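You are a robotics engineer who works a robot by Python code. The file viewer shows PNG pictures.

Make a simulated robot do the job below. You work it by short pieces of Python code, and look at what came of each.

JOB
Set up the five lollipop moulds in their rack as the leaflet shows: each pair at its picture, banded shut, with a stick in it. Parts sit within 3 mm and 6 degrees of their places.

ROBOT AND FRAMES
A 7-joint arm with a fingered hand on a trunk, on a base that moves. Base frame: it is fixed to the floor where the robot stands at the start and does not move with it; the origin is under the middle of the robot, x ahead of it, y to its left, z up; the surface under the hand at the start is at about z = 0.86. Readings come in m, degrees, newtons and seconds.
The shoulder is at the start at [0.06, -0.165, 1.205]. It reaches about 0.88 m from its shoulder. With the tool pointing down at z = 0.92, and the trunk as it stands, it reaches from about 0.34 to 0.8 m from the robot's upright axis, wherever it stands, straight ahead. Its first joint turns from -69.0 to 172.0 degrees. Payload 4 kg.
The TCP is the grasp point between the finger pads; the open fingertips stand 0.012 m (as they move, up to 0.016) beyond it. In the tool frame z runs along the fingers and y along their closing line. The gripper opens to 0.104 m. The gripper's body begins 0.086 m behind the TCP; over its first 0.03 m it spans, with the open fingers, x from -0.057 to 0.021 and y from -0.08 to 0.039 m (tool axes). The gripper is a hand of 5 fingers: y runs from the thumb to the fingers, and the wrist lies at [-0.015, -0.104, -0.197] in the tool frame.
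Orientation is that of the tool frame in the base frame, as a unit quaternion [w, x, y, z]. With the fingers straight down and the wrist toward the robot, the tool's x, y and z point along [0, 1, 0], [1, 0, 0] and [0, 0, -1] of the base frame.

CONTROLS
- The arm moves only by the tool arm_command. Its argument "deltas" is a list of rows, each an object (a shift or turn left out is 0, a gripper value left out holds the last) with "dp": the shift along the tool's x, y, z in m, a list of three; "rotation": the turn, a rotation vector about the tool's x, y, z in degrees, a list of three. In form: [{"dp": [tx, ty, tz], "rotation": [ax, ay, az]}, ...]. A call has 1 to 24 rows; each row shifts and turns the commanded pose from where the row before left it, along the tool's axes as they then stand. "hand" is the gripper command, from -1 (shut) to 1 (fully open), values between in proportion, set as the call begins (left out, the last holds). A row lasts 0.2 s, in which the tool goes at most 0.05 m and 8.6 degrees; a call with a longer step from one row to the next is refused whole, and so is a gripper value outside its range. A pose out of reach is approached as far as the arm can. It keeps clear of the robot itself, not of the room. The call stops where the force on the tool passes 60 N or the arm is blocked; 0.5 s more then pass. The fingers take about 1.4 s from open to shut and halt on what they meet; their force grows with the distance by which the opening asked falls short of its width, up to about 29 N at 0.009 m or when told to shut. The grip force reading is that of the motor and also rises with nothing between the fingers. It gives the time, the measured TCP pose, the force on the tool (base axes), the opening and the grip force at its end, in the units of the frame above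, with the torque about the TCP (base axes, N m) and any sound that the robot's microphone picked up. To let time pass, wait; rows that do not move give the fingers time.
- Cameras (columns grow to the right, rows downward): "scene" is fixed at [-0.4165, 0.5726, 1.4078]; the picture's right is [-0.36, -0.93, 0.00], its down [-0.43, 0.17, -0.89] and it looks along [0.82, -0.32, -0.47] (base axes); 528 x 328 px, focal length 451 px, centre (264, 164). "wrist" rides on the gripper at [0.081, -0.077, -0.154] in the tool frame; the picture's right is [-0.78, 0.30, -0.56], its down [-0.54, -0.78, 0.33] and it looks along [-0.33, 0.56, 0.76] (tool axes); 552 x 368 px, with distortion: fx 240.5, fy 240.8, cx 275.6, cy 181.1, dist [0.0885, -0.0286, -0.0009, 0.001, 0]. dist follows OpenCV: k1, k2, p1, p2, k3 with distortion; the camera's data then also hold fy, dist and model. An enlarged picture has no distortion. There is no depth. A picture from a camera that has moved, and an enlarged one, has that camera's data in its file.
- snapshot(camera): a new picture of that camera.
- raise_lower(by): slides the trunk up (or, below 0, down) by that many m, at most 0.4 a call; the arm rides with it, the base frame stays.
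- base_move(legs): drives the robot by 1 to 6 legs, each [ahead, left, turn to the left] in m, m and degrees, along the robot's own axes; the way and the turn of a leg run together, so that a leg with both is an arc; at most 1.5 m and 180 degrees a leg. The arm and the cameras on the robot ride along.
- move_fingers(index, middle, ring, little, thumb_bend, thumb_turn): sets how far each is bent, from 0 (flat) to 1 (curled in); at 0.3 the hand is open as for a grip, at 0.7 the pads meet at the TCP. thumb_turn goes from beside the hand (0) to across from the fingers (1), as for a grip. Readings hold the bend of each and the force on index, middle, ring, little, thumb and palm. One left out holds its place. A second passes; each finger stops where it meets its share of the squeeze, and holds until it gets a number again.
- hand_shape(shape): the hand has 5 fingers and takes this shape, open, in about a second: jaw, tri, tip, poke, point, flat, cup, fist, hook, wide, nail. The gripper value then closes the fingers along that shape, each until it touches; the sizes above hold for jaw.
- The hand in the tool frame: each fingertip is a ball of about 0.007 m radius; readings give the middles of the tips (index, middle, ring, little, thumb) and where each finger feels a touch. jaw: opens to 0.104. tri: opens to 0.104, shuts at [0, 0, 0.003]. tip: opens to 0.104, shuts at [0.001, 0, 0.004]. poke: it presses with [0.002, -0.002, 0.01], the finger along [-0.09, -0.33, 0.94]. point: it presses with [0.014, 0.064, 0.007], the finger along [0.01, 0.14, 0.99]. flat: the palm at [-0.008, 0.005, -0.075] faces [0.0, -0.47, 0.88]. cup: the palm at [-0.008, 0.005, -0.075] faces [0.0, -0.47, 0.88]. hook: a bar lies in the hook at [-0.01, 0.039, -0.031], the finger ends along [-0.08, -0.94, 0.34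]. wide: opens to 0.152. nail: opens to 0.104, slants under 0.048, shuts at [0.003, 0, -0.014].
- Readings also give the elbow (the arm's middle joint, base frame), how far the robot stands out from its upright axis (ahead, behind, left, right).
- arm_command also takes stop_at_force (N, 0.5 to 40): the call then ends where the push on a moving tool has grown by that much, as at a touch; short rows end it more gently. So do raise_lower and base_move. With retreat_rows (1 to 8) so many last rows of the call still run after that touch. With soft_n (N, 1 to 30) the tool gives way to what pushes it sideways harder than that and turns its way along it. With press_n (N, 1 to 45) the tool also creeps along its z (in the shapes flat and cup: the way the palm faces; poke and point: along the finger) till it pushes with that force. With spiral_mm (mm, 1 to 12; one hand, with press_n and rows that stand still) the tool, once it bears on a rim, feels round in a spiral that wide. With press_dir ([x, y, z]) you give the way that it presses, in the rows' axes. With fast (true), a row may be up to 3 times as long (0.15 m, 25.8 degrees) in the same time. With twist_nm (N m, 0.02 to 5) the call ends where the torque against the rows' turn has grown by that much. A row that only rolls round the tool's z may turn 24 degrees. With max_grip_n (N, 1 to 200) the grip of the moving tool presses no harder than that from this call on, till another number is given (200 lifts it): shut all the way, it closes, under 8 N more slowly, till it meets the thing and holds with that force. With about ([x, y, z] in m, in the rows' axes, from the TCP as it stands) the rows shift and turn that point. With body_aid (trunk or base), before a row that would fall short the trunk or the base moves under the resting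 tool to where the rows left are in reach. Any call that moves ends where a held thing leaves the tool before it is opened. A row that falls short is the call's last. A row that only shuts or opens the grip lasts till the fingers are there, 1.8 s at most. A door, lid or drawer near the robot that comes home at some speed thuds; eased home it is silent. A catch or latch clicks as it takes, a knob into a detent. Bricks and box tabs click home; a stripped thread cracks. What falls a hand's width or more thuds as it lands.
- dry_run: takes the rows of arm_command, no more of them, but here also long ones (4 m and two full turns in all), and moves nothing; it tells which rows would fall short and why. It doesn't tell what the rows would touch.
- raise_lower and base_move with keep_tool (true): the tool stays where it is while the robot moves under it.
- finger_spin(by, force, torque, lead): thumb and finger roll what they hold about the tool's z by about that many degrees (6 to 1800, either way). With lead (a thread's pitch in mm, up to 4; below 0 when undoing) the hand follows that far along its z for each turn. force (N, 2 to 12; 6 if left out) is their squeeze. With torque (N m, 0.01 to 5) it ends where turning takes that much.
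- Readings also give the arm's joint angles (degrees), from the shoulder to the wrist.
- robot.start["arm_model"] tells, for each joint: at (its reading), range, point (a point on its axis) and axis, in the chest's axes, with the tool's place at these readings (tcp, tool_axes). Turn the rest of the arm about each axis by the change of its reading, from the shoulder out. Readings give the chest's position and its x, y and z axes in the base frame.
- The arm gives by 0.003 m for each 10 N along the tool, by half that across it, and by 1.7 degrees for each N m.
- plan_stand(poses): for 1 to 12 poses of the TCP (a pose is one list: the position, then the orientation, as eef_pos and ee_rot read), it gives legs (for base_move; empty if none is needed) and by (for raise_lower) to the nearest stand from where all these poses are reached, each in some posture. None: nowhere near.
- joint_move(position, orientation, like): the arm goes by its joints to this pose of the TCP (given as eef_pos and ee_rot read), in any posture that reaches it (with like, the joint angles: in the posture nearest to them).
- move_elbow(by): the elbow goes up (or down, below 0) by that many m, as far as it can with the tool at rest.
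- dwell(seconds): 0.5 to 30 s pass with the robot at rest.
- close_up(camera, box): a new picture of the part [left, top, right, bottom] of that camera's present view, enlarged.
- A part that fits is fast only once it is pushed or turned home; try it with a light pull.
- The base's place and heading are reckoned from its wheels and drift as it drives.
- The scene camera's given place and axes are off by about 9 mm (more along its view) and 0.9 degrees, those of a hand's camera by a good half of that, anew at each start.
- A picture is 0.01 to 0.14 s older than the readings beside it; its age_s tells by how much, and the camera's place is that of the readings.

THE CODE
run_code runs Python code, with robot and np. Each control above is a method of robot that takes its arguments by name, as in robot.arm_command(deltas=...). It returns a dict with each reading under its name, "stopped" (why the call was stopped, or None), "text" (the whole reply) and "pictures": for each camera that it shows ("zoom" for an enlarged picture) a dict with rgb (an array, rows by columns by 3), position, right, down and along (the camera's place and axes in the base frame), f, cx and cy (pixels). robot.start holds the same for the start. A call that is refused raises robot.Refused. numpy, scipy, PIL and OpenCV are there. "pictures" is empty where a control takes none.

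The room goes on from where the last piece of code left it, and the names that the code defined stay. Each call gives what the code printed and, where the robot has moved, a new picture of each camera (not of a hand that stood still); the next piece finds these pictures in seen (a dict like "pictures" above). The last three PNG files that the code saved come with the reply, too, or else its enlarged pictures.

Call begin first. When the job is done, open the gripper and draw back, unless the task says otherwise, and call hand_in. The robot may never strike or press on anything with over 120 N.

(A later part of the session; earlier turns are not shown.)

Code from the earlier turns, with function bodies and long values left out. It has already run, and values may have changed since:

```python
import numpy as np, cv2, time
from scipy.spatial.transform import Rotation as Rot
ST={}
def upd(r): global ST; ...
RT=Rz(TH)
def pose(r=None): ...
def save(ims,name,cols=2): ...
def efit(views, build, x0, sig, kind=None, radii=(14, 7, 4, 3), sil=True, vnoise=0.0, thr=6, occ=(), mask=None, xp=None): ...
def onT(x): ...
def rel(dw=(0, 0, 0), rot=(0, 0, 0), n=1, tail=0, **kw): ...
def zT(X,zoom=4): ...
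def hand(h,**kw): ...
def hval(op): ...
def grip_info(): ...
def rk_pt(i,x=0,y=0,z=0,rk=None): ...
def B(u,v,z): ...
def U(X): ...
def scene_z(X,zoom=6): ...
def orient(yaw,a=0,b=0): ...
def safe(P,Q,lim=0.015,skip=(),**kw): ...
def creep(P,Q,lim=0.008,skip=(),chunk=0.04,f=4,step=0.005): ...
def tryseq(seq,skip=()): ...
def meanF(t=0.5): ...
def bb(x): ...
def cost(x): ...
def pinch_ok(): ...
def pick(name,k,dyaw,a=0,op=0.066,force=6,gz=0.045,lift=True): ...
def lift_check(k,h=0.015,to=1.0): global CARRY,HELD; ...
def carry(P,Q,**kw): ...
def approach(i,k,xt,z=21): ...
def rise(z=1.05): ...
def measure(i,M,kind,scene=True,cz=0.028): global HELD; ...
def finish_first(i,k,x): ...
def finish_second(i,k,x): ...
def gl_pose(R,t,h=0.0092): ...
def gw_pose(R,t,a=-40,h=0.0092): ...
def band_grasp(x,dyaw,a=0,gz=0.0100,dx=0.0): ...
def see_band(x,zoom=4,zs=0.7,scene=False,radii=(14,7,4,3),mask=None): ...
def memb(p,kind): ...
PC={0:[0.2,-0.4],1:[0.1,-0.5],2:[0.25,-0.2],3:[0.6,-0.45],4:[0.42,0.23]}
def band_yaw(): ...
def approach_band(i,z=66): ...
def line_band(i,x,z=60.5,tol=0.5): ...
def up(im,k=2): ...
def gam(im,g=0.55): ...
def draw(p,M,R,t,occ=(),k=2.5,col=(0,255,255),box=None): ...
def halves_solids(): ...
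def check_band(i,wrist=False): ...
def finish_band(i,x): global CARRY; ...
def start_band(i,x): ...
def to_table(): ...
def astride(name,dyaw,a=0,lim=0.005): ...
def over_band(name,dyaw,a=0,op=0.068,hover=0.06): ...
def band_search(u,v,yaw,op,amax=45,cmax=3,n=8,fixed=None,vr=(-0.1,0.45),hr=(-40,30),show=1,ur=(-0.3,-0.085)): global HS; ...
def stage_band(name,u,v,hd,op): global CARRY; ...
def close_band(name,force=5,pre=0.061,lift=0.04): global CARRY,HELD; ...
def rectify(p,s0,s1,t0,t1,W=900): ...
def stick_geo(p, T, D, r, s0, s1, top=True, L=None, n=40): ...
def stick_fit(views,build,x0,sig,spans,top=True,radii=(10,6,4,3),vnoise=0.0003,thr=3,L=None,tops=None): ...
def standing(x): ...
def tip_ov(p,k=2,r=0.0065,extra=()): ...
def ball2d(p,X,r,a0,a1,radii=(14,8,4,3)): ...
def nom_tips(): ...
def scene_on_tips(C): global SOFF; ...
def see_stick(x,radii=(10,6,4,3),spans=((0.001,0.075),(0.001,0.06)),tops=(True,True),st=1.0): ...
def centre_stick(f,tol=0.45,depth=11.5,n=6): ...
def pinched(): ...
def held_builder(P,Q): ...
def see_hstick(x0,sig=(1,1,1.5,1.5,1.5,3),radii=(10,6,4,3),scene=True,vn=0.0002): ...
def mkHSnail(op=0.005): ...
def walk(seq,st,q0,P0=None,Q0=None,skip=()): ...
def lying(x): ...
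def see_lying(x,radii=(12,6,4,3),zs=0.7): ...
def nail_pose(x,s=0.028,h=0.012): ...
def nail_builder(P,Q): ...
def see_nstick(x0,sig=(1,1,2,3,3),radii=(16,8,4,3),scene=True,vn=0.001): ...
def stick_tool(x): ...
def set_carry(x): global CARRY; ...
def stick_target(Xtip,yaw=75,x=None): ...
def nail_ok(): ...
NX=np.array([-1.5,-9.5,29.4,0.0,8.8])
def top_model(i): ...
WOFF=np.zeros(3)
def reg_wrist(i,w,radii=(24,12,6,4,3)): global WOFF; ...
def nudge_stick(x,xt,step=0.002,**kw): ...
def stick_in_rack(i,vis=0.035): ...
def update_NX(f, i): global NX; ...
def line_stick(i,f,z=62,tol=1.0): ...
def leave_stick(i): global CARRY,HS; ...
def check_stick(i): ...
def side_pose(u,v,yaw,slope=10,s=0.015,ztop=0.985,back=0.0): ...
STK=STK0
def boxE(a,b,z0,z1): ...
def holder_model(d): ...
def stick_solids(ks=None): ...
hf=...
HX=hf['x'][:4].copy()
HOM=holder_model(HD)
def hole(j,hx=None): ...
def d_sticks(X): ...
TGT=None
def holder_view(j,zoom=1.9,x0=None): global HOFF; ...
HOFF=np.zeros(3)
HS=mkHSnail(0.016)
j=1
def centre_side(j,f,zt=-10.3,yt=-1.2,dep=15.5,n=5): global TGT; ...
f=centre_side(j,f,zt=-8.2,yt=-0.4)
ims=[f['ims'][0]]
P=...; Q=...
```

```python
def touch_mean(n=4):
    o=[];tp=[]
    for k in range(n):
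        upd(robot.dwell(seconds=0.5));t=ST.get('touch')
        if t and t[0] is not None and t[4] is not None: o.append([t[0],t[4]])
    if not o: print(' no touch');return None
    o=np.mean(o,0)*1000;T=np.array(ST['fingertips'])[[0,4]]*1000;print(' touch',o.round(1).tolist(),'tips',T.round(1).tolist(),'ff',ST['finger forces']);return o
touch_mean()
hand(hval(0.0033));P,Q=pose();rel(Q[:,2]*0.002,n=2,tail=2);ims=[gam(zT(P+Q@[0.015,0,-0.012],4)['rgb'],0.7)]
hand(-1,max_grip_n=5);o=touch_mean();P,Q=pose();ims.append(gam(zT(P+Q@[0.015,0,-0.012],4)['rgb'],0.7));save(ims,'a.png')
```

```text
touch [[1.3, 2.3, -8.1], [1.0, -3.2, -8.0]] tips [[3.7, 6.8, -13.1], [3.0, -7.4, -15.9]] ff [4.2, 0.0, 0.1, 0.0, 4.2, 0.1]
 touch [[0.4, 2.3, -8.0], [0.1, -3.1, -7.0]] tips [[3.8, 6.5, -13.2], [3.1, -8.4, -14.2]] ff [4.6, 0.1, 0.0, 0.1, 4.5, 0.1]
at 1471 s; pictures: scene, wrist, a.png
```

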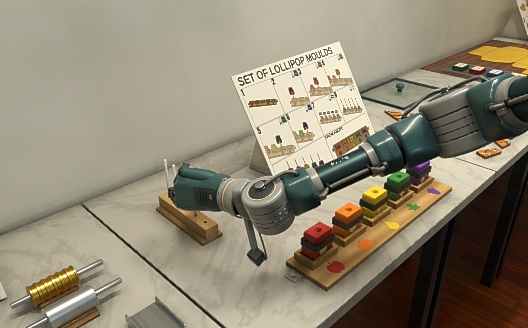

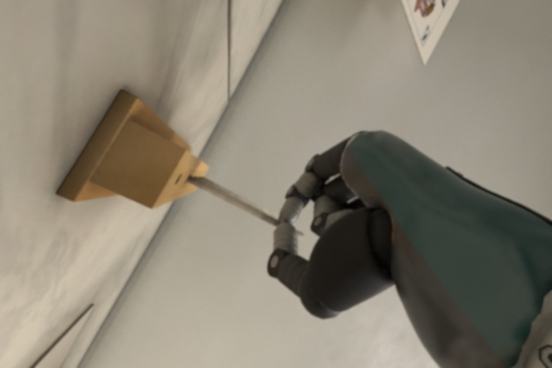

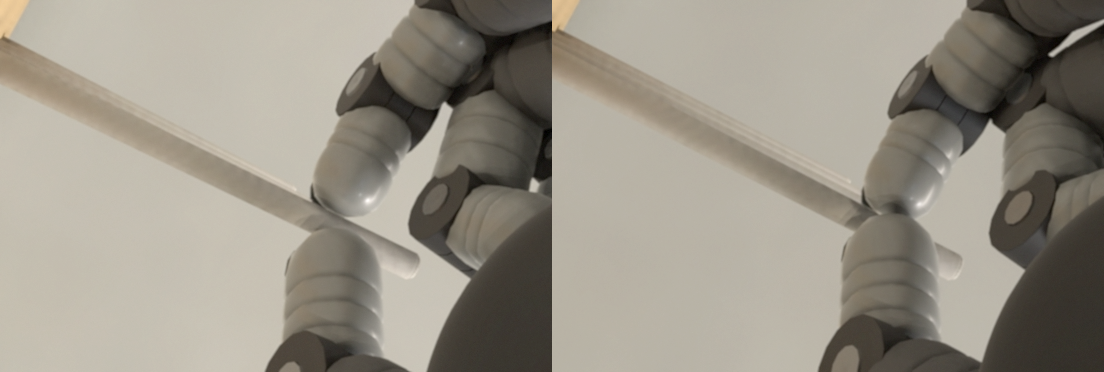

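```python
f=holder_view(j);ims=[f['ims'][0]]
hand(hval(0.0033));P,Q=pose();rel(Q[:,2]*0.002,n=2,tail=2);upd(robot.dwell(seconds=1));f=holder_view(j);ims+=[f['ims'][0],gam(zT(P+Q@[0.015,0,-0.012],4)['rgb'],0.7)]
hand(hval(0.0002),max_grip_n=5);o=touch_mean(3);hand(-1,max_grip_n=5);o=touch_mean(3);P,Q=pose();ims.append(gam(zT(P+Q@[0.015,0,-0.012],4)['rgb'],0.7));save(ims,'a.png')
```

```text
holder off [-1.8  2.3 -2.1 -0.4 -0.   0.1] sd [0.2 0.1 0. ] inl 0.88 | stick y,z in tool, depth [ 0.1 -9.8 15.4] slopes [-0.3 10.3]
 holder off [-2.3  2.3 -1.6 -1.  -0.   0.1] sd [0.2 0.1 0. ] inl 0.89 | stick y,z in tool, depth [  1.3 -12.4  15.3] slopes [-0.8 10.6]
 touch [[3.9, 1.5, -13.1], [1.7, -1.9, -13.9]] tips [[3.6, 7.1, -14.8], [3.0, -8.0, -15.5]] ff [3.2, 0.0, 0.0, 0.1, 3.1, 0.0]
 touch [[4.0, 2.2, -12.8], [2.0, -2.2, -14.1]] tips [[3.6, 7.1, -14.8], [3.0, -8.0, -15.5]] ff [3.2, 0.1, 0.0, 0.0, 3.3, 0.1]
at 1478 s; pictures: scene, wrist, a.png
```

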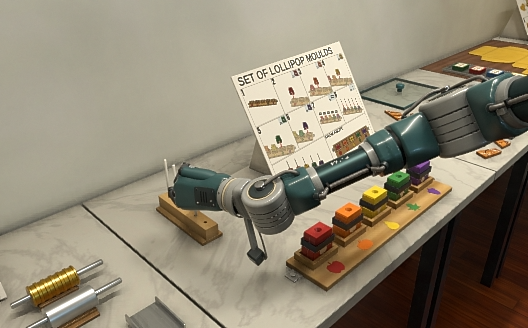

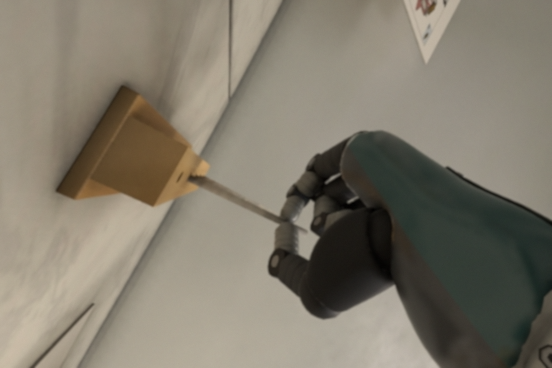

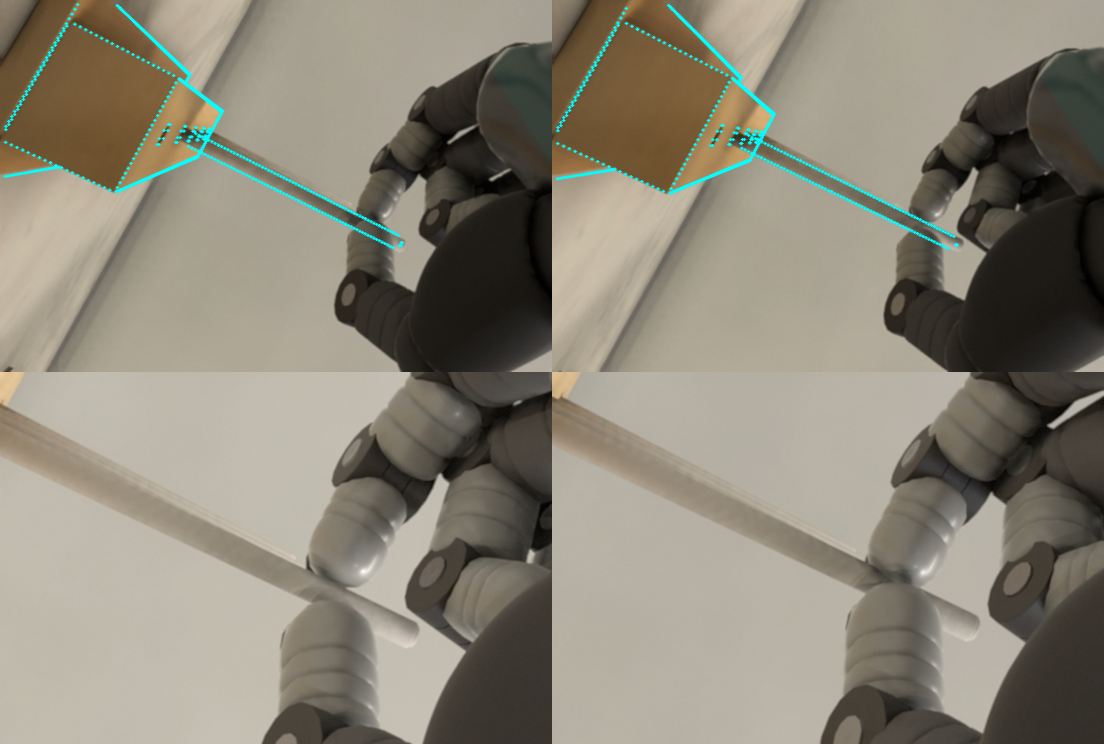

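```python
rel([0,0,0.011],n=4,tail=1,stop_at_force=2.5);touch_mean(2);P,Q=pose();ims=[gam(zT(P+Q@[0.015,0,-0.012],4)['rgb'],0.7)]
def shake(n=3,a=0.007):
    P,Q=pose();d=(Q.T@[0,0,a]).tolist();m=[-x for x in d]
    for k in range(n):
        r=upd(robot.arm_command(deltas=[{'dp':d},{'dp':m},{'dp':m},{'dp':d}]*4))
        if r['stopped']: print(r['stopped']);break
        touch_mean(1)
shake(4);P,Q=pose();ims.append(gam(zT(P+Q@[0.015,0,-0.012],4)['rgb'],0.7));save(ims,'a.png')
```

```text
touch [[3.8, 2.3, -12.5], [1.4, -1.7, -14.5]] tips [[3.6, 7.1, -14.8], [3.0, -8.0, -15.5]] ff [3.2, 0.0, 0.0, 0.1, 3.2, 0.1]
 touch [[4.6, 1.7, -12.0], [1.2, -2.2, -13.7]] tips [[3.6, 7.1, -14.8], [2.4, -8.1, -15.7]] ff [3.1, 0.0, 0.0, 0.1, 3.2, 0.0]
 touch [[4.0, 1.5, -12.8], [2.0, -2.6, -13.5]] tips [[3.6, 7.1, -14.8], [2.4, -8.1, -15.7]] ff [3.0, 0.1, 0.0, 0.0, 3.1, 0.0]
 touch [[4.5, 2.6, -12.9], [1.6, -1.8, -12.7]] tips [[3.6, 7.1, -14.8], [2.4, -8.1, -15.7]] ff [3.0, 0.0, 0.0, 0.0, 3.1, 0.0]
 touch [[4.0, 2.9, -13.1], [1.9, -1.6, -12.8]] tips [[3.6, 7.1, -14.8], [2.4, -8.1, -15.7]] ff [3.0, 0.0, 0.0, 0.0, 3.1, 0.1]
at 1497 s; pictures: scene, wrist, a.png
```

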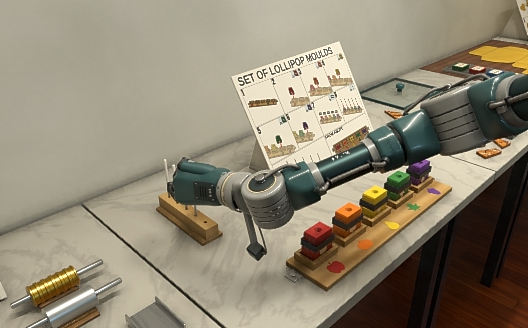

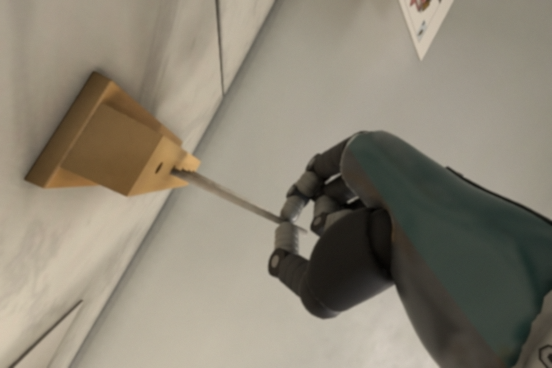

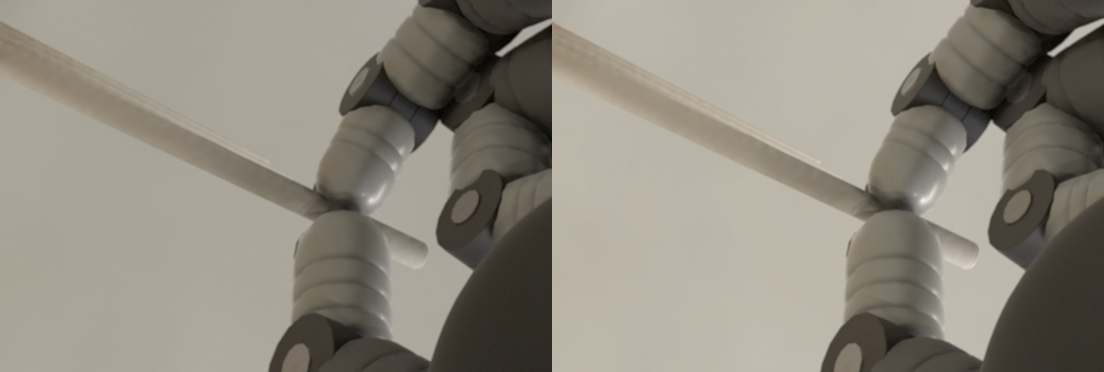

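```python
ims=[]
for F_ in(7,10):
    hand(-1,max_grip_n=F_);o=touch_mean(4);P,Q=pose();ims.append(gam(zT(P+Q@[0.015,0,-0.012],4)['rgb'],0.7))
    if o is None or o[:,2].mean()>-10.5: break
hand(-1,max_grip_n=5);o=touch_mean(3);ims.append(gam(zT(P+Q@[0.015,0,-0.012],4)['rgb'],0.7));save(ims,'a.png')
```

```text
touch [[3.0, 1.9, -10.0], [1.7, -1.9, -12.2]] tips [[3.9, 7.0, -13.5], [2.3, -6.4, -15.1]] ff [7.4, 0.0, 0.1, 0.0, 4.7, 0.0]
 touch [[2.9, 1.7, -9.0], [3.1, -1.8, -9.8]] tips [[3.6, 7.7, -13.8], [2.3, -6.4, -15.1]] ff [8.0, 0.0, 0.0, 0.0, 7.4, 0.0]
 touch [[3.0, 2.2, -10.1], [2.3, -1.8, -10.5]] tips [[3.7, 6.3, -12.7], [2.9, -6.7, -14.8]] ff [4.7, 0.0, 0.0, 0.0, 4.7, 0.0]
at 1504 s; pictures: scene, wrist, a.png
```

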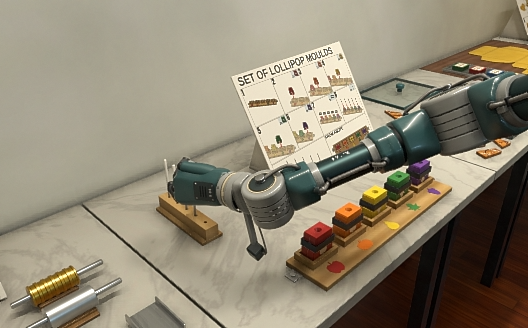

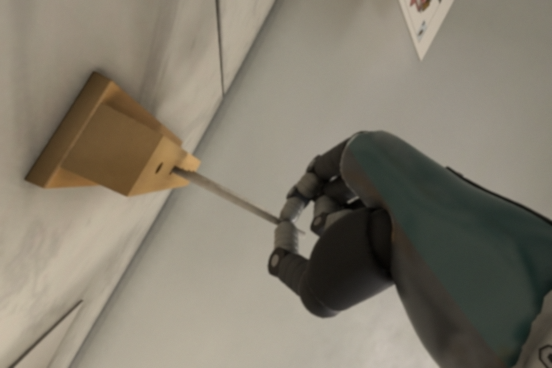

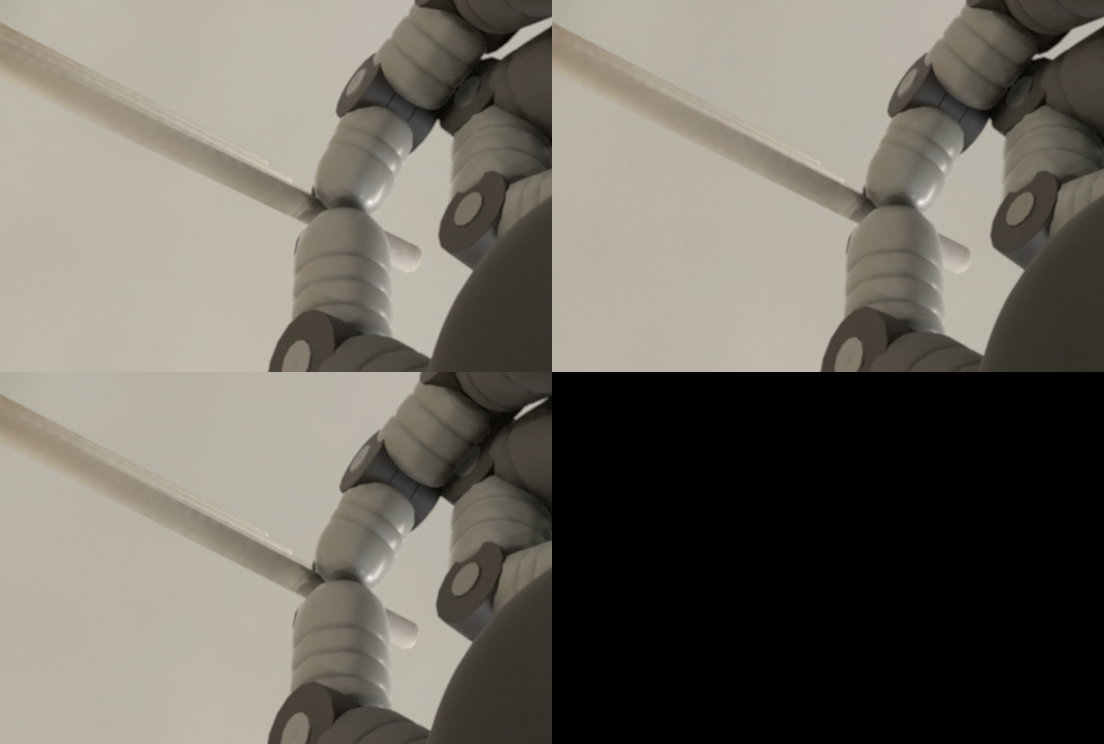

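```python
def out_and_carry(j,i,dep):
    global NX,HS,TGT,WOFF
    HS=mkHSnail(0.002);rel([0,0,0.012],n=5,stop_at_force=2.5);rel([0,0,0.014],n=4,tail=1);nail_ok();o=touch_mean(2)
    if o is None or not -11.5<o[:,2].mean()<-8.2: raise RuntimeError('hold changed')
    STK.pop(j);TGT=None;NX=np.array([0,-10,dep,0,9.0])
    g=see_nstick(NX,sig=(0.3,0.3,1,2,0.5),scene=False,radii=(12,6,4,3),vn=0.0001);NX=g['x'].copy();set_carry(NX);save(g['ims'],'b.png')
    P,Q=pose();h=Q[:,2]*[1,1,0];safe(P-RT@[0.02,0,0]+[0,0,0.03],Q,step=0.01,lim=0.004);nail_ok()
    c=U(rk_pt(i));seq=[stick_target(B(0.34,0.25,0.965),62),stick_target(B(0.30,c[1]+0.01,0.965),72),stick_target(rk_pt(i,0,0,88),75),stick_target(rk_pt(i,0,0,68),75)]
    for w_ in seq: safe(*w_,step=0.012,astep=3,lim=0.006,skip=('~mould%d'%i,) if w_ is seq[-1] else ());nail_ok()
    WOFF=np.array([-2,0,-2.]);f=stick_in_rack(i);save(f['ims'],'a.png');print(ST['joint angles']);return f
f=out_and_carry(1,3,15.3)
```

```text
touch [[3.1, 2.0, -10.0], [1.6, -1.8, -9.8]] tips [[3.7, 6.3, -12.7], [2.9, -6.7, -14.8]] ff [4.8, 0.0, 0.0, 0.0, 4.6, 0.1]
 nail stick [  0.6 -10.3  15.    0.1   8.9] inl 0.90 tip in tool [99.3  0.8  4.8] [[0.0, -0.1, 0.0]]
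 mould seen at [-4.6  0.3 -1.4] inl 0.87
 tip by hand [ 5.3 -1.3 72.2 -0.4  0.1] by both [ 2.2 -4.7 72.4 -1.4  1.6] inl 0.89
[41.0, 92.5, -88.2, 108.6, -105.5, -37.9, 94.0]
at 1521 s; pictures: scene, wrist, b.png, a.png
```

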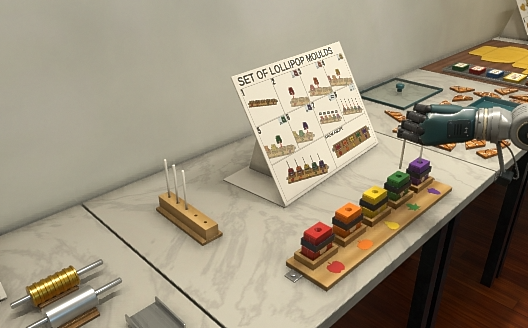

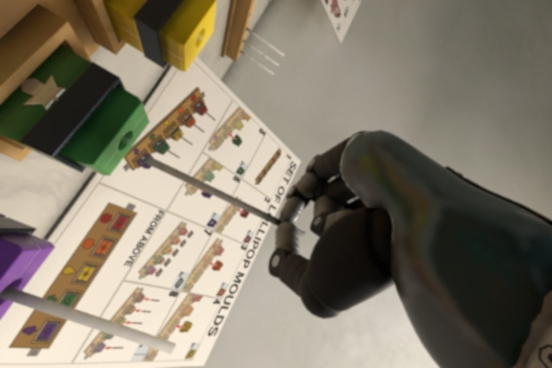

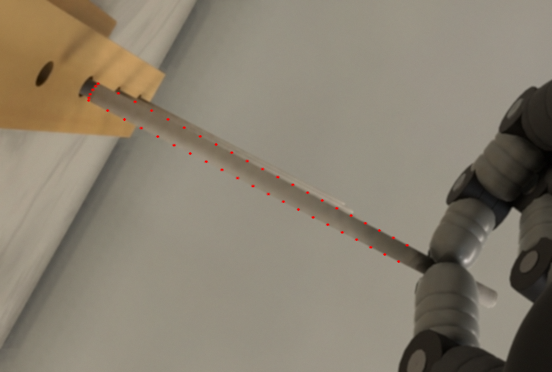

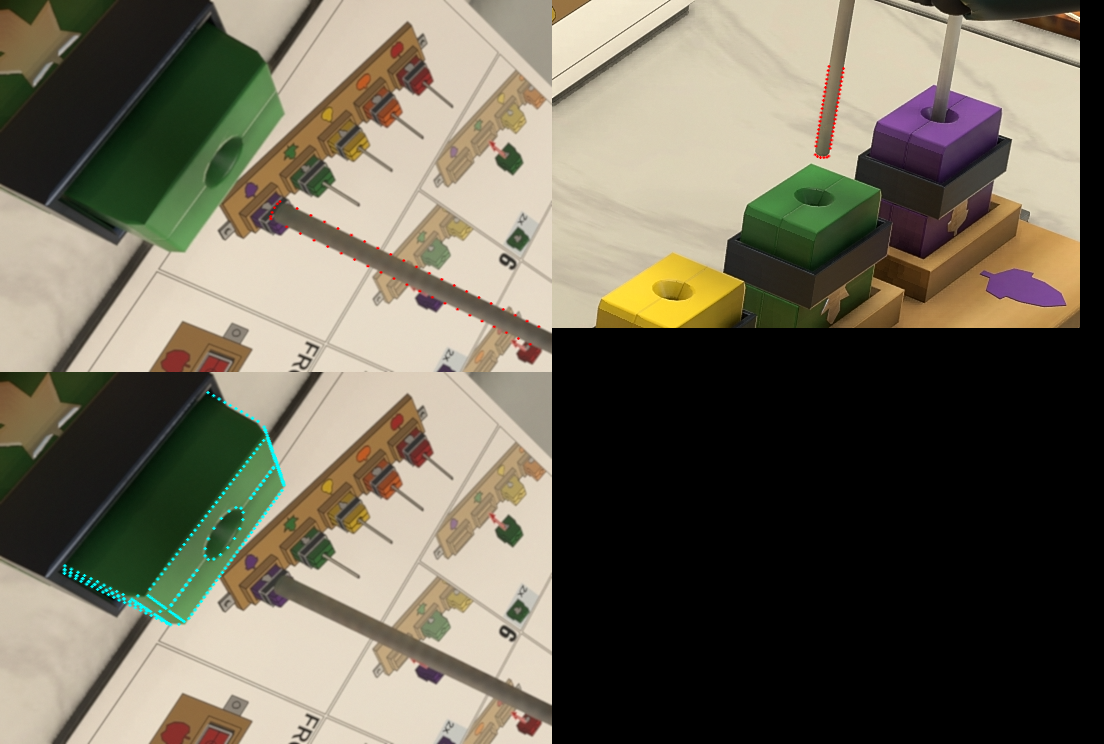

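```python
def insert_stick(i,f):
    x=f['x']
    if np.abs(x[:2]-PC[i]).max()>1.6 or np.abs(x[3:]).max()>2: raise RuntimeError('not lined up')
    z0=pose()[0][2];r=rel([0,0,-0.022],n=14,stop_at_force=1.6);zt=x[2]+(pose()[0][2]-z0)*1000;print(' tip z %.1f'%zt);nail_ok()
    X=rk_pt(i,0,0,75);ims=[zT(X,2.2)['rgb'],scene_z(X,6)['rgb']]
    if r['stopped']: save(ims,'a.png');raise RuntimeError('stopped early')
    r=rel([0,0,-(zt-21)/1000],n=15,stop_at_force=1.6);zt=x[2]+(pose()[0][2]-z0)*1000;print(' tip z %.1f'%zt,meanF().round(2))
    ims=[zT(X,2.2)['rgb'],scene_z(X,6)['rgb']]
    if zt>29.5: save(ims,'a.png');raise RuntimeError('not at the bottom')
    leave_stick(i);g=check_stick(i);save(ims+g['ims'],'a.png');return g
f=line_stick(3,f);g=insert_stick(3,f)
```

```text
mould seen at [-5.2  1.6 -2.7] inl 0.89
 tip by hand [ 5.4  0.8 62.4  0.1  0.2] by both [ 0.5 -0.1 63.2 -0.2  0.2] inl 0.98
 tip z 41.3
STOPPED stopped in row 14: the force on the tool changed by as much as was asked; the commanded pose now lies on the row's line, as far along as the tool got
 tip z 26.3 [ 0.14 -0.1   0.21]
 mould seen at [-4.1  1.  -2.3] inl 0.79
 stick 3 [  0.5  -0.3 139.3  -0.1   0.1] inl 0.94
at 1534 s; pictures: scene, wrist, a.png
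```

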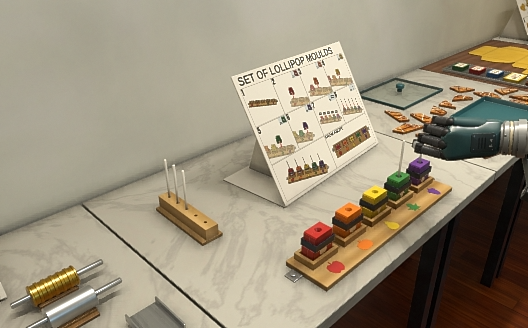

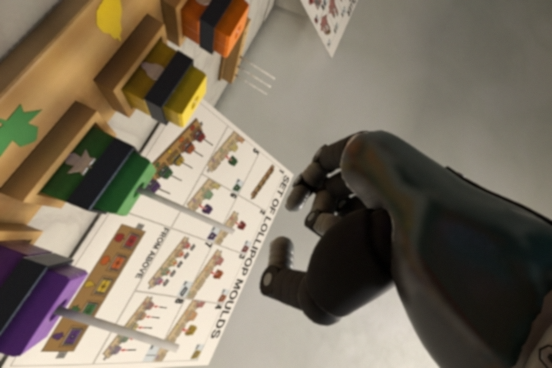

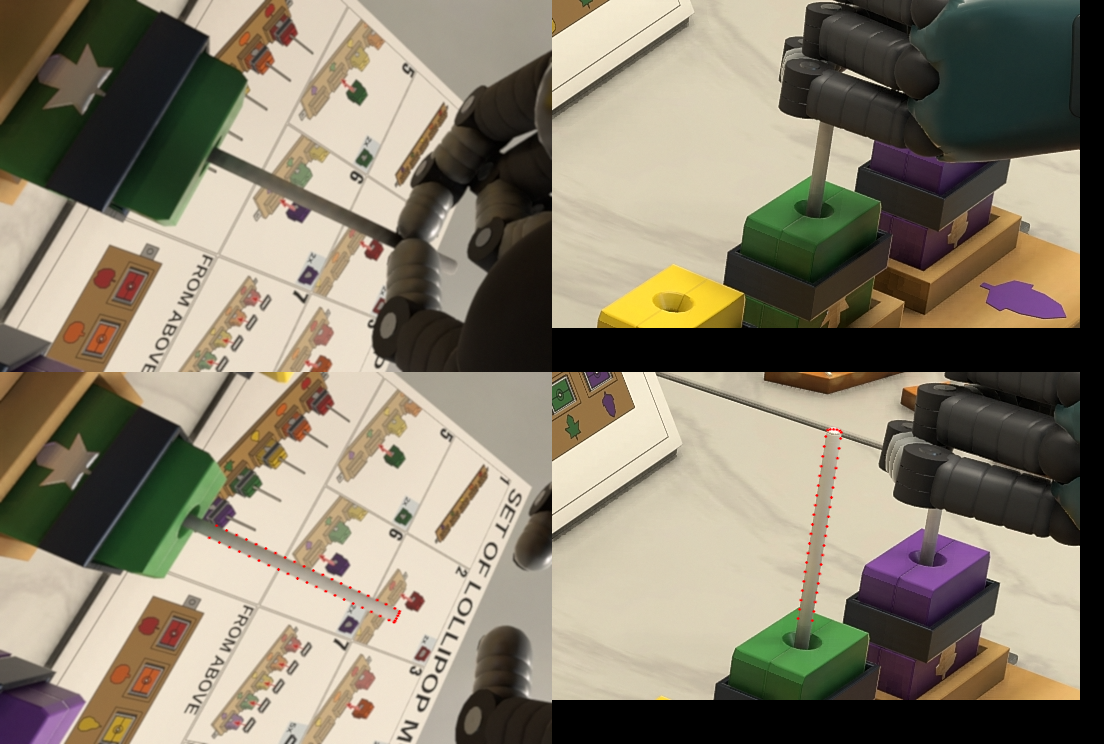

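```python
def to_stick(j,yw=60):
    global HS
    P,Q=pose();safe(np.r_[P[:2],1.11],Q,lim=0.008,step=0.025)
    hand(hval(0.016));HS=mkHSnail(0.016)
    Pb,Qb=side_pose(*STK[j][:2],yw,back=0.025);Pb=Pb+RT@HOFF/1000
    seq=[(B(0.3,0.1,1.12),orient(68,-80)),(Pb+[0,0,0.13]-RT@[0.03,0,0],Qb),(Pb+[0,0,0.05],Qb),(Pb,Qb)];tryseq(seq)
    for w_ in seq[:3]: safe(*w_,astep=5,step=0.03)
    creep(Pb,Qb,lim=0.008,step=0.01,chunk=0.06,f=3)
    f=holder_view(j);save([f['ims'][0],scene_z(B(0.36,0.24,0.95),2.2)['rgb']],'a.png')
    if f['inl']<0.55: raise RuntimeError('poor fit')
    f=centre_side(j,f,zt=-11.3,yt=-0.4);P,Q=pose();save([f['ims'][0],scene_z(B(0.36,0.24,0.95),2.2)['rgb'],gam(zT(P+Q@[0.015,0,-0.012],4)['rgb'],0.7)],'a.png');print(ST['elbow']);return f
f=to_stick(2)
```

```text
[0.3  0.1  1.12] True [ 49.  69. -78. 130. -27. -47.  13.] {}
[0.448 0.279 1.099] True [ 59.  24. -79.  93. -20. -60.   2.] {}
[0.478 0.279 1.019] True [ 54.  18. -81.  76. -30. -50.  13.] {}
[0.478 0.279 0.969] True [ 51.  15. -81.  68. -38. -47.  20.] {'sticks': 0.023, 'table': 0.028}
at [0.4785 0.2762 1.0165] err mm [ 0.  -2.8 -3. ] deg 0.30 F [-0.4, 0.4, -0.1] q [54.4, 19.7, -81.6, 78.0, -30.9, -50.9, 13.6]
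 crept to [0.4773 0.2787 0.9723] q [51.6, 16.7, -83.1, 70.8, -37.3, -49.2, 20.4] {'sticks': 0.025}
 holder off [-2.9  3.  -2.5  0.1  0.1  0.2] sd [0.2 0.1 0.1] inl 0.87 | stick y,z in tool, depth [ 0.1 14.9 15.5] slopes [-0.1  9.9]
 holder off [-2.9  3.  -1.9 -0.   0.1  0.1] sd [0.2 0.  0. ] inl 0.97 | stick y,z in tool, depth [ -1.1 -12.1  15. ] slopes [-0.2  9.9]
 holder off [-3.8  2.5 -2.7 -0.   0.2  0.1] sd [0.2 0.  0. ] inl 0.97 | stick y,z in tool, depth [ -1.3 -11.9  14.4] slopes [-0.2  9.9]
 holder off [-2.3  3.6 -2.7 -0.   0.2  0.1] sd [0.2 0.  0. ] inl 0.95 | stick y,z in tool, depth [  0.1 -10.4  15. ] slopes [-0.2  9.9]
 holder off [-2.6  3.2 -1.9 -0.   0.2  0.1] sd [0.2 0.  0. ] inl 0.97 | stick y,z in tool, depth [  0.4 -11.1  15.4] slopes [-0.2  9.9]
[0.0648, 0.0873, 1.1253]
at 1548 s; pictures: scene, wrist, a.png
```

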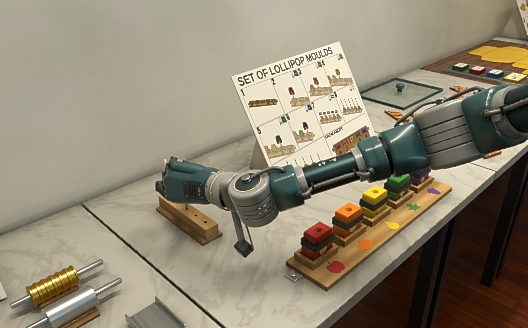

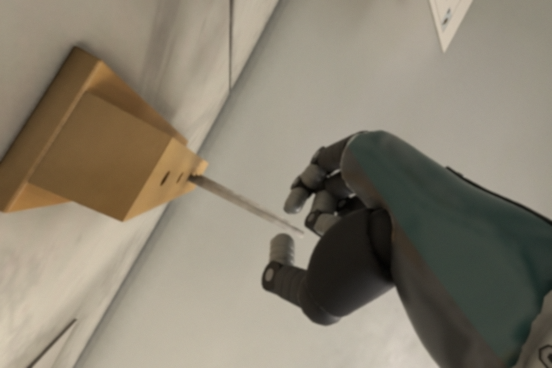

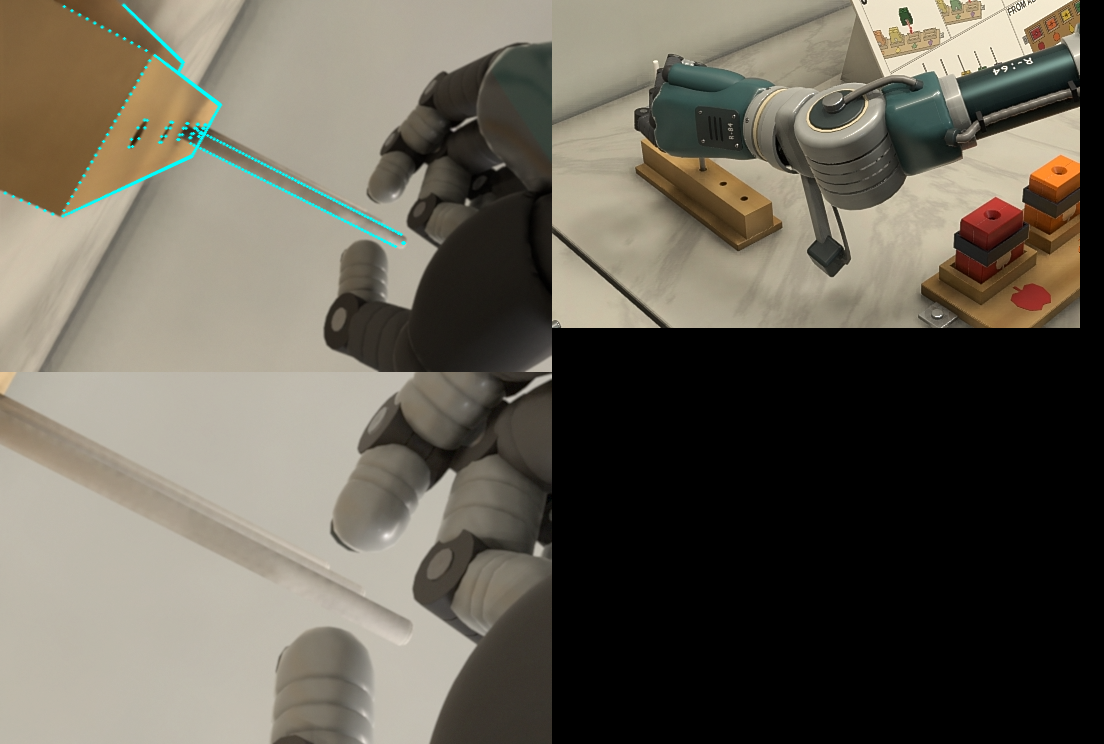

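```python
def grip_side():
    ims=[]
    for h_ in(hval(0.008),hval(0.004),hval(0.0005)): hand(h_,max_grip_n=5);upd(robot.dwell(seconds=0.5))
    hand(-1,max_grip_n=5);o=touch_mean(3);P,Q=pose();ims.append(gam(zT(P+Q@[0.015,0,-0.012],4)['rgb'],0.7));save(ims,'a.png')
    if o is None or not -14<o[:,2].mean()<-8.5: raise RuntimeError('not on the safe side')
    rel([0,0,0.011],n=4,tail=1,stop_at_force=2.5)
    for F_ in(7,10,10):
        hand(-1,max_grip_n=F_);o=touch_mean(4)
        if o is None or o[:,2].min()>-10.8: break
    hand(-1,max_grip_n=5);o=touch_mean(3);P,Q=pose();ims.append(gam(zT(P+Q@[0.015,0,-0.012],4)['rgb'],0.7));save(ims,'a.png');return o
o=grip_side()
```

```text
no touch
Traceback (most recent call last):
  File "code244", line 11, in <module>
    o=grip_side()
  File "code244", line 5, in grip_side
    if o is None or not -14<o[:,2].mean()<-8.5: raise RuntimeError('not on the safe side')
                                                ^^^^^^^^^^^^^^^^^^^^^^^^^^^^^^^^^^^^^^^^^^
RuntimeError: not on the safe side
at 1555 s; pictures: scene, wrist, a.png
```

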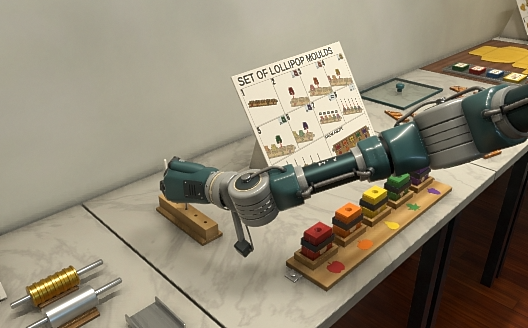

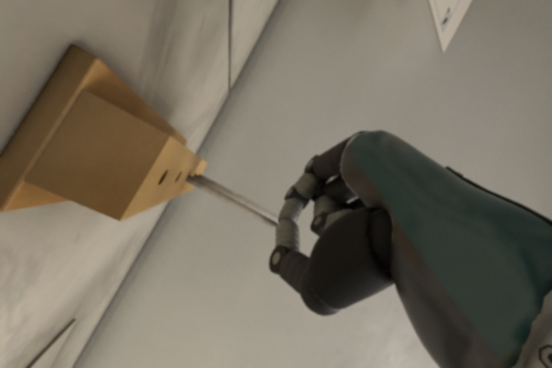

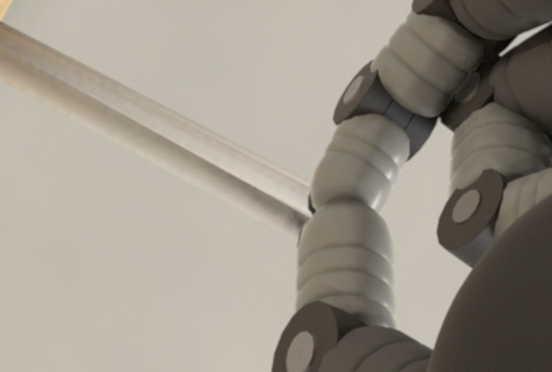

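```python
hand(hval(0.016));upd(robot.dwell(seconds=0.5))
def lean_view(j,f=None):
    # holder alone, then the stick as a line through the rim of its hole
    global HOFF
    t=STK[j];w=zT(B(t[0]-0.01,t[1],0.93),1.9);R,c=onT(HX);G=B(*t)+[0,0,-0.04]
    def b(x):
        dR=Rot.from_rotvec(RT@np.radians(x[3:6])).as_matrix();return HOM,dR@R,G+dR@(c-G)+RT@x[:3]/1000
    h=efit([w],b,np.r_[HOFF,0,0,0],[3,3,3,0.3,0.3,0.3],None,radii=(10,6,4,3,2),sil=False,thr=3,xp=np.r_[HOFF,0,0,0]);HOFF=h['x'][:3].copy()
    H0=h['R']@(R.T@(hole(j)-c))+h['t'];Rw=h['R'];P,Q=pose();w2=zT(H0+[0,0,0.045],3)
    s=scene_z(hole(j)+[0,0,0.03],6);s['position']=s['position']+hf['dv'][1]+(H0-hole(j))
    def sb(x):
        l=np.tan(np.radians(x[1]))*np.array([np.cos(np.radians(x[0])),np.sin(np.radians(x[0])),0]);d=Rw@(l+[0,0,1]);d/=np.linalg.norm(d)
        X=H0+Rw@l*0.0122+Rw@[x[2]/1000,x[3]/1000,0];return X+d*0.088,-d,0.00245,None
    fs=[stick_fit([w2],sb,[a,5.1,0,0],[25,0.25,0.2,0.2],[(0.002,0.083)],radii=(6,4,3),vnoise=0.0001,thr=2) for a in range(-180,180,20)]
    fs.sort(key=lambda g:-g['inl']);print([(round(g['x'][0]),round(g['inl'],2)) for g in fs[:8]])
    return fs,w2,s
fs,w2,s=lean_view(2);save([gam(w2['rgb'],0.7),fs[0]['ims'][0],s['rgb']],'a.png')
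```

```text
[(-33, 0.82), (-153, 0.71), (-153, 0.7), (-39, 0.63), (2, 0.42), (-22, 0.39), (-186, 0.37), (166, 0.35)]
at 1557 s; pictures: scene, wrist, a.png
```

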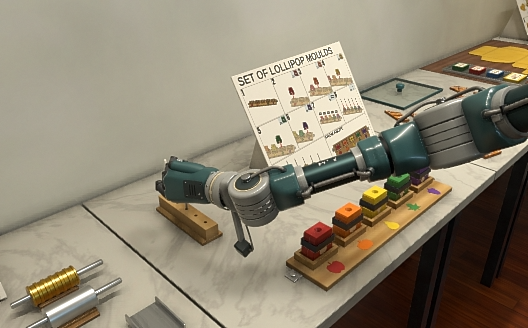

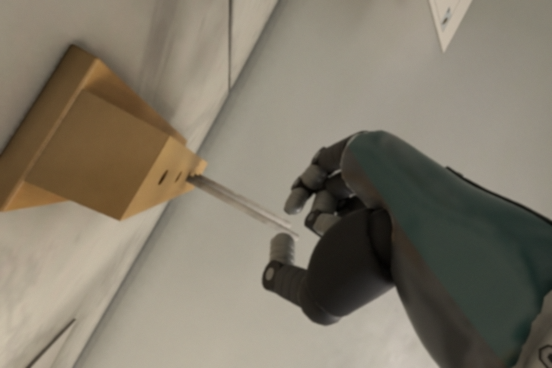

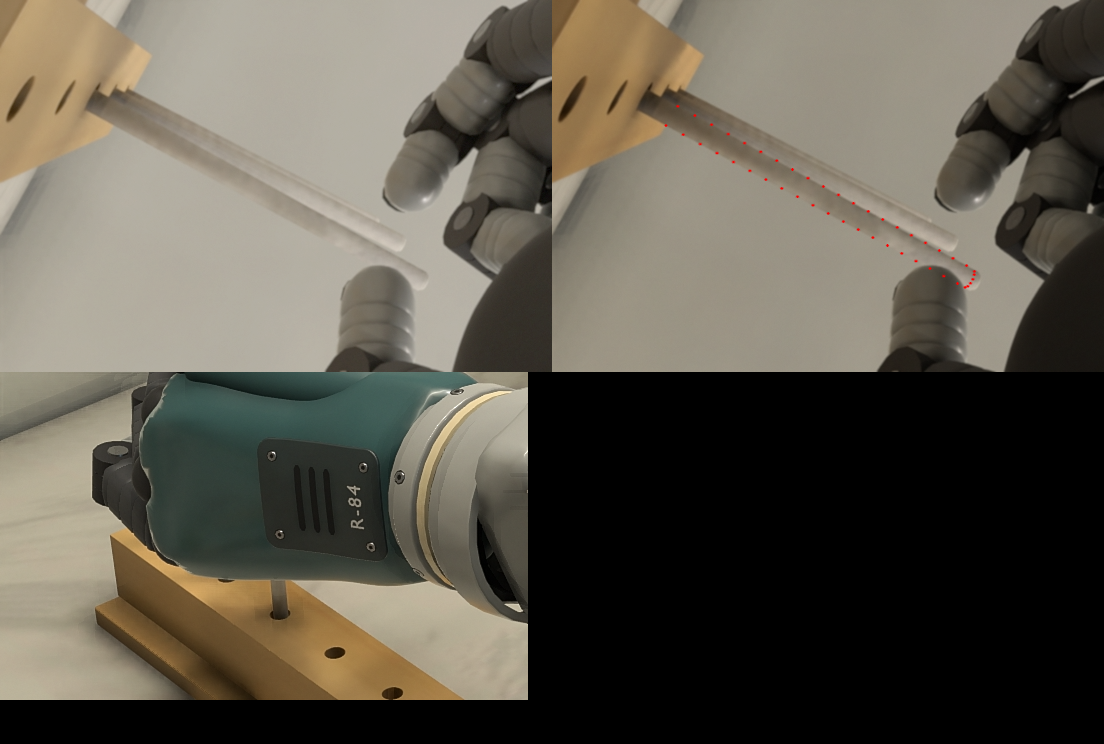

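```python
def lean_e(g):
    P,Q=pose();Tt=Q.T@(g['T']-P);Dt=Q.T@g['D'];s=(0.003-Tt[0])/Dt[0];p=(Tt+s*Dt)*1000;e=np.r_[p[1],p[2],s*1000];print(' leaning stick y,z,depth',e.round(1),'slopes',np.degrees(np.arctan(Dt[1:]/Dt[0])).round(1));return e,Dt
def centre_lean(j,az,zt=-12,yt=-0.4):
    for it in range(5):
        fs,w2,s=lean_view(j);g=max([g for g in fs if abs((g['x'][0]-az+180)%360-180)<45],key=lambda g:g['inl']);az=g['x'][0];e,Dt=lean_e(g);d=e[:2]-[yt,zt]
        if abs(d[0])<0.8 and abs(d[1])<0.7: break
        P,Q=pose();safe(P+Q@(np.r_[0,d]-Dt*(e[2]-15.5)*(abs(e[2]-15.5)>1.5))/1000,Q,step=0.003,lim=0.005,stop_at_force=2.5)
    save(g['ims'],'b.png');return e
e=centre_lean(2,-33);o=grip_side()
```

```text
[(-33, 0.79), (-154, 0.71), (-154, 0.71), (-38, 0.67), (-27, 0.49), (-186, 0.42), (3, 0.39), (22, 0.36)]
 leaning stick y,z,depth [ 0.1 -4.3 15.7] slopes [-0.3  5.2]
[(-36, 0.87), (-36, 0.86), (-152, 0.76), (-152, 0.75), (-15, 0.46), (-142, 0.45), (-1, 0.43), (-185, 0.37)]
 leaning stick y,z,depth [ -1.  -12.2  15.6] slopes [-0.1  5.4]
 touch [[0.1, 2.1, -8.9], [0.2, -2.1, -7.8]] tips [[4.2, 6.7, -14.4], [3.1, -7.7, -14.9]] ff [4.3, 0.1, 0.1, 0.0, 4.5, 0.0]
Traceback (most recent call last):
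  File "code246", line 9, in <module>
    e=centre_lean(2,-33);o=grip_side()
                           ~~~~~~~~~^^
  File "code244", line 5, in grip_side
    if o is None or not -14<o[:,2].mean()<-8.5: raise RuntimeError('not on the safe side')
                                                ^^^^^^^^^^^^^^^^^^^^^^^^^^^^^^^^^^^^^^^^^^
RuntimeError: not on the safe side
at 1565 s; pictures: scene, wrist, b.png, a.png
```

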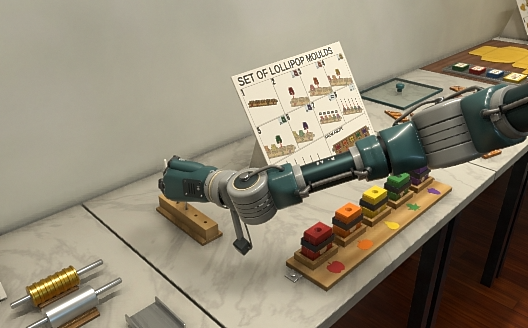

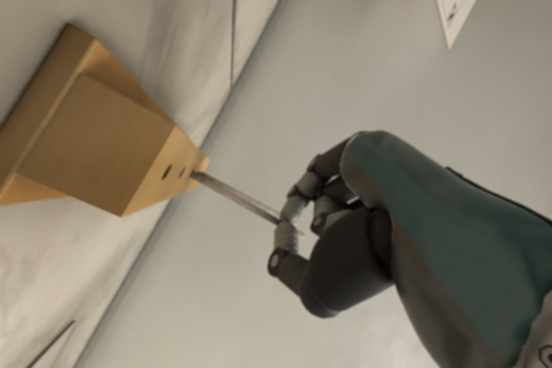

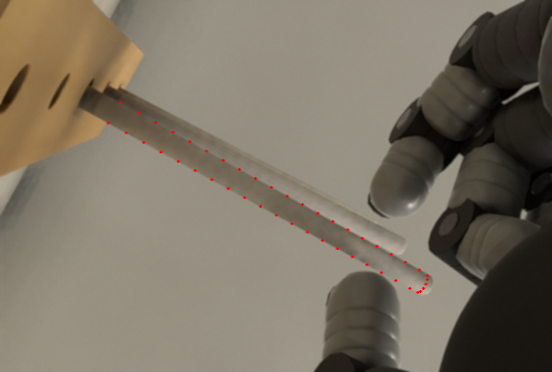

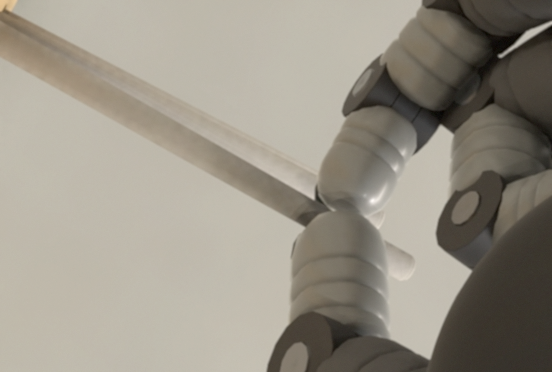

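```python
hand(hval(0.008));upd(robot.dwell(seconds=0.5));hand(hval(0.014));e=centre_lean(2,-33,zt=-14);o=grip_side()
```

```text
[(-56, 0.83), (-68, 0.78), (-105, 0.76), (-112, 0.74), (-114, 0.73), (167, 0.39), (-37, 0.38), (4, 0.38)]
 leaning stick y,z,depth [ -3.6 -11.5  15.9] slopes [2. 5.]
[(-52, 0.89), (-61, 0.84), (-119, 0.77), (-118, 0.77), (-121, 0.76), (2, 0.55), (170, 0.49), (-186, 0.4)]
 leaning stick y,z,depth [ -1.1 -13.6  15.9] slopes [1.9 4.7]
 touch [[2.7, 1.1, -9.8], [2.5, -2.1, -9.9]] tips [[4.0, 7.1, -12.7], [2.9, -8.5, -14.8]] ff [4.3, 0.0, 0.0, 0.0, 4.0, 0.1]
 touch [[2.8, 0.7, -9.2], [2.1, -2.1, -9.4]] tips [[5.2, 7.7, -13.4], [2.9, -8.5, -14.8]] ff [5.7, 0.0, 0.0, 0.1, 5.9, 0.1]
 touch [[2.3, 1.0, -9.4], [2.2, -2.2, -9.5]] tips [[3.8, 6.1, -12.4], [2.4, -8.4, -15.3]] ff [4.9, 0.1, 0.1, 0.0, 4.8, 0.0]
at 1580 s; pictures: scene, wrist, b.png, a.png
```

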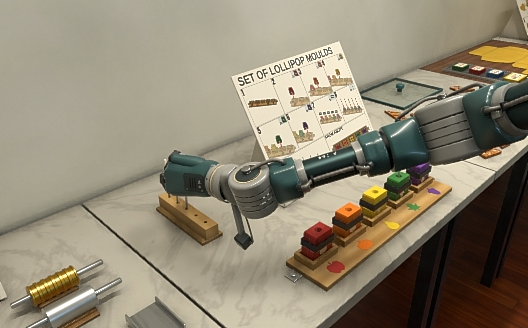

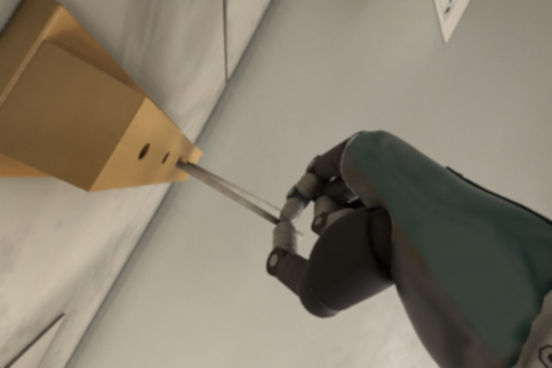

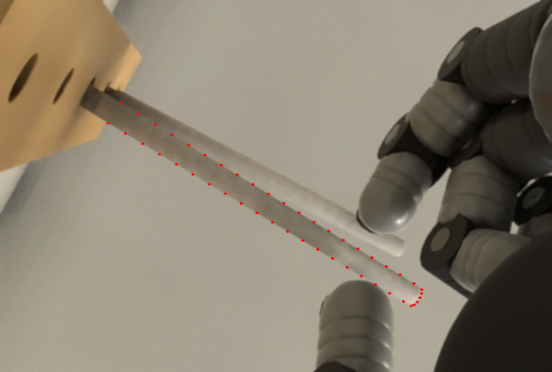

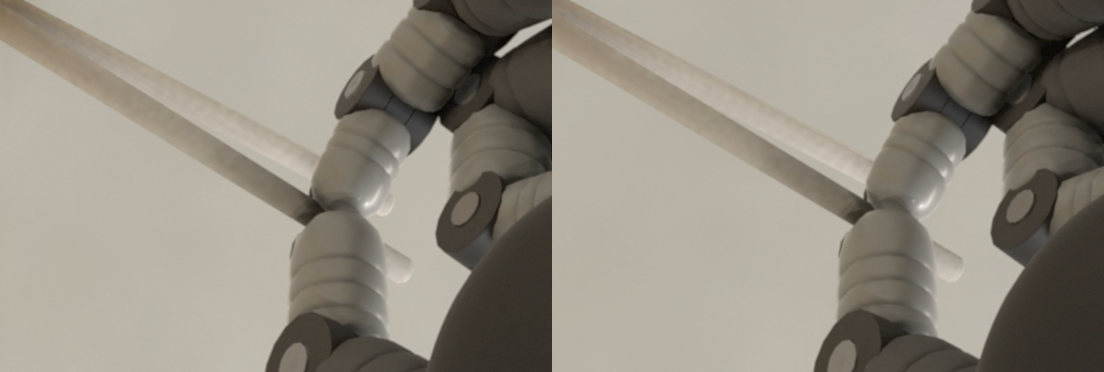

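```python
def out_and_carry(j,i,dep,sl=(0,9.0)):
    global NX,HS,TGT,WOFF
    HS=mkHSnail(0.002);rel([0,0,0.012],n=5,stop_at_force=2.5);rel([0,0,0.014],n=4,tail=1);nail_ok();o=touch_mean(2)
    if o is None or not -11.5<o[:,2].mean()<-8.2: raise RuntimeError('hold changed')
    STK.pop(j);TGT=None
    gs=[see_nstick(np.array([0,-10,dep,sl[0]+a,sl[1]]),sig=(0.3,0.3,1,2,0.5),scene=False,radii=(10,6,4,3),vn=0.0001) for a in(0,2,-2)];g=max(gs,key=lambda g:g['inl']);NX=g['x'].copy();set_carry(NX);save(g['ims'],'b.png')
    P,Q=pose();safe(P-RT@[0.02,0,0]+[0,0,0.03],Q,step=0.01,lim=0.004);nail_ok()
    return to_mould(i)
def to_mould(i,first=True):
    global WOFF
    c=U(rk_pt(i));seq=[stick_target(B(0.34,0.25,0.965),62),stick_target(B(0.30,c[1]+0.01,0.965),72),stick_target(rk_pt(i,0,0,88),75),stick_target(rk_pt(i,0,0,68),75)]
    for w_ in seq[0 if first else 1:]: safe(*w_,step=0.012,astep=3,lim=0.006,skip=('~mould%d'%i,) if w_ is seq[-1] else ());nail_ok()
    WOFF=np.array([-4,0,-2.]);f=stick_in_rack(i);save(f['ims'],'a.png');print(ST['joint angles']);return f
f=out_and_carry(2,2,15.9,(2,5))
```

```text
touch [[2.1, 1.3, -8.5], [2.2, -2.8, -9.0]] tips [[3.8, 6.1, -12.4], [3.7, -7.8, -15.0]] ff [4.2, 0.0, 0.1, 0.0, 4.4, 0.1]
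 nail stick [-0.5 -9.7 15.4  3.   4.9] inl 0.35 tip in tool [99.6  4.5 -1.4] [[-0.0, 0.1, 0.0]]
 nail stick [-0.3 -9.8 15.3  3.5  5. ] inl 0.33 tip in tool [99.7  5.6 -1.4] [[-0.0, 0.0, 0.0]]
 nail stick [  0.1 -10.   16.   -0.9   5.2] inl 0.92 tip in tool [99.1 -1.3 -1.3] [[-0.0, -0.0, -0.0]]
 mould seen at [-5.2  0.5 -2.3] inl 0.76
 tip by hand [ 7.  -0.5 69.6  0.2  0.1] by both [10.2  1.1 69.9 -5.1  1.4] inl 0.76
[34.3, 84.9, -83.2, 117.9, -86.7, -40.6, 66.5]
at 1595 s; pictures: scene, wrist, b.png, a.png
```

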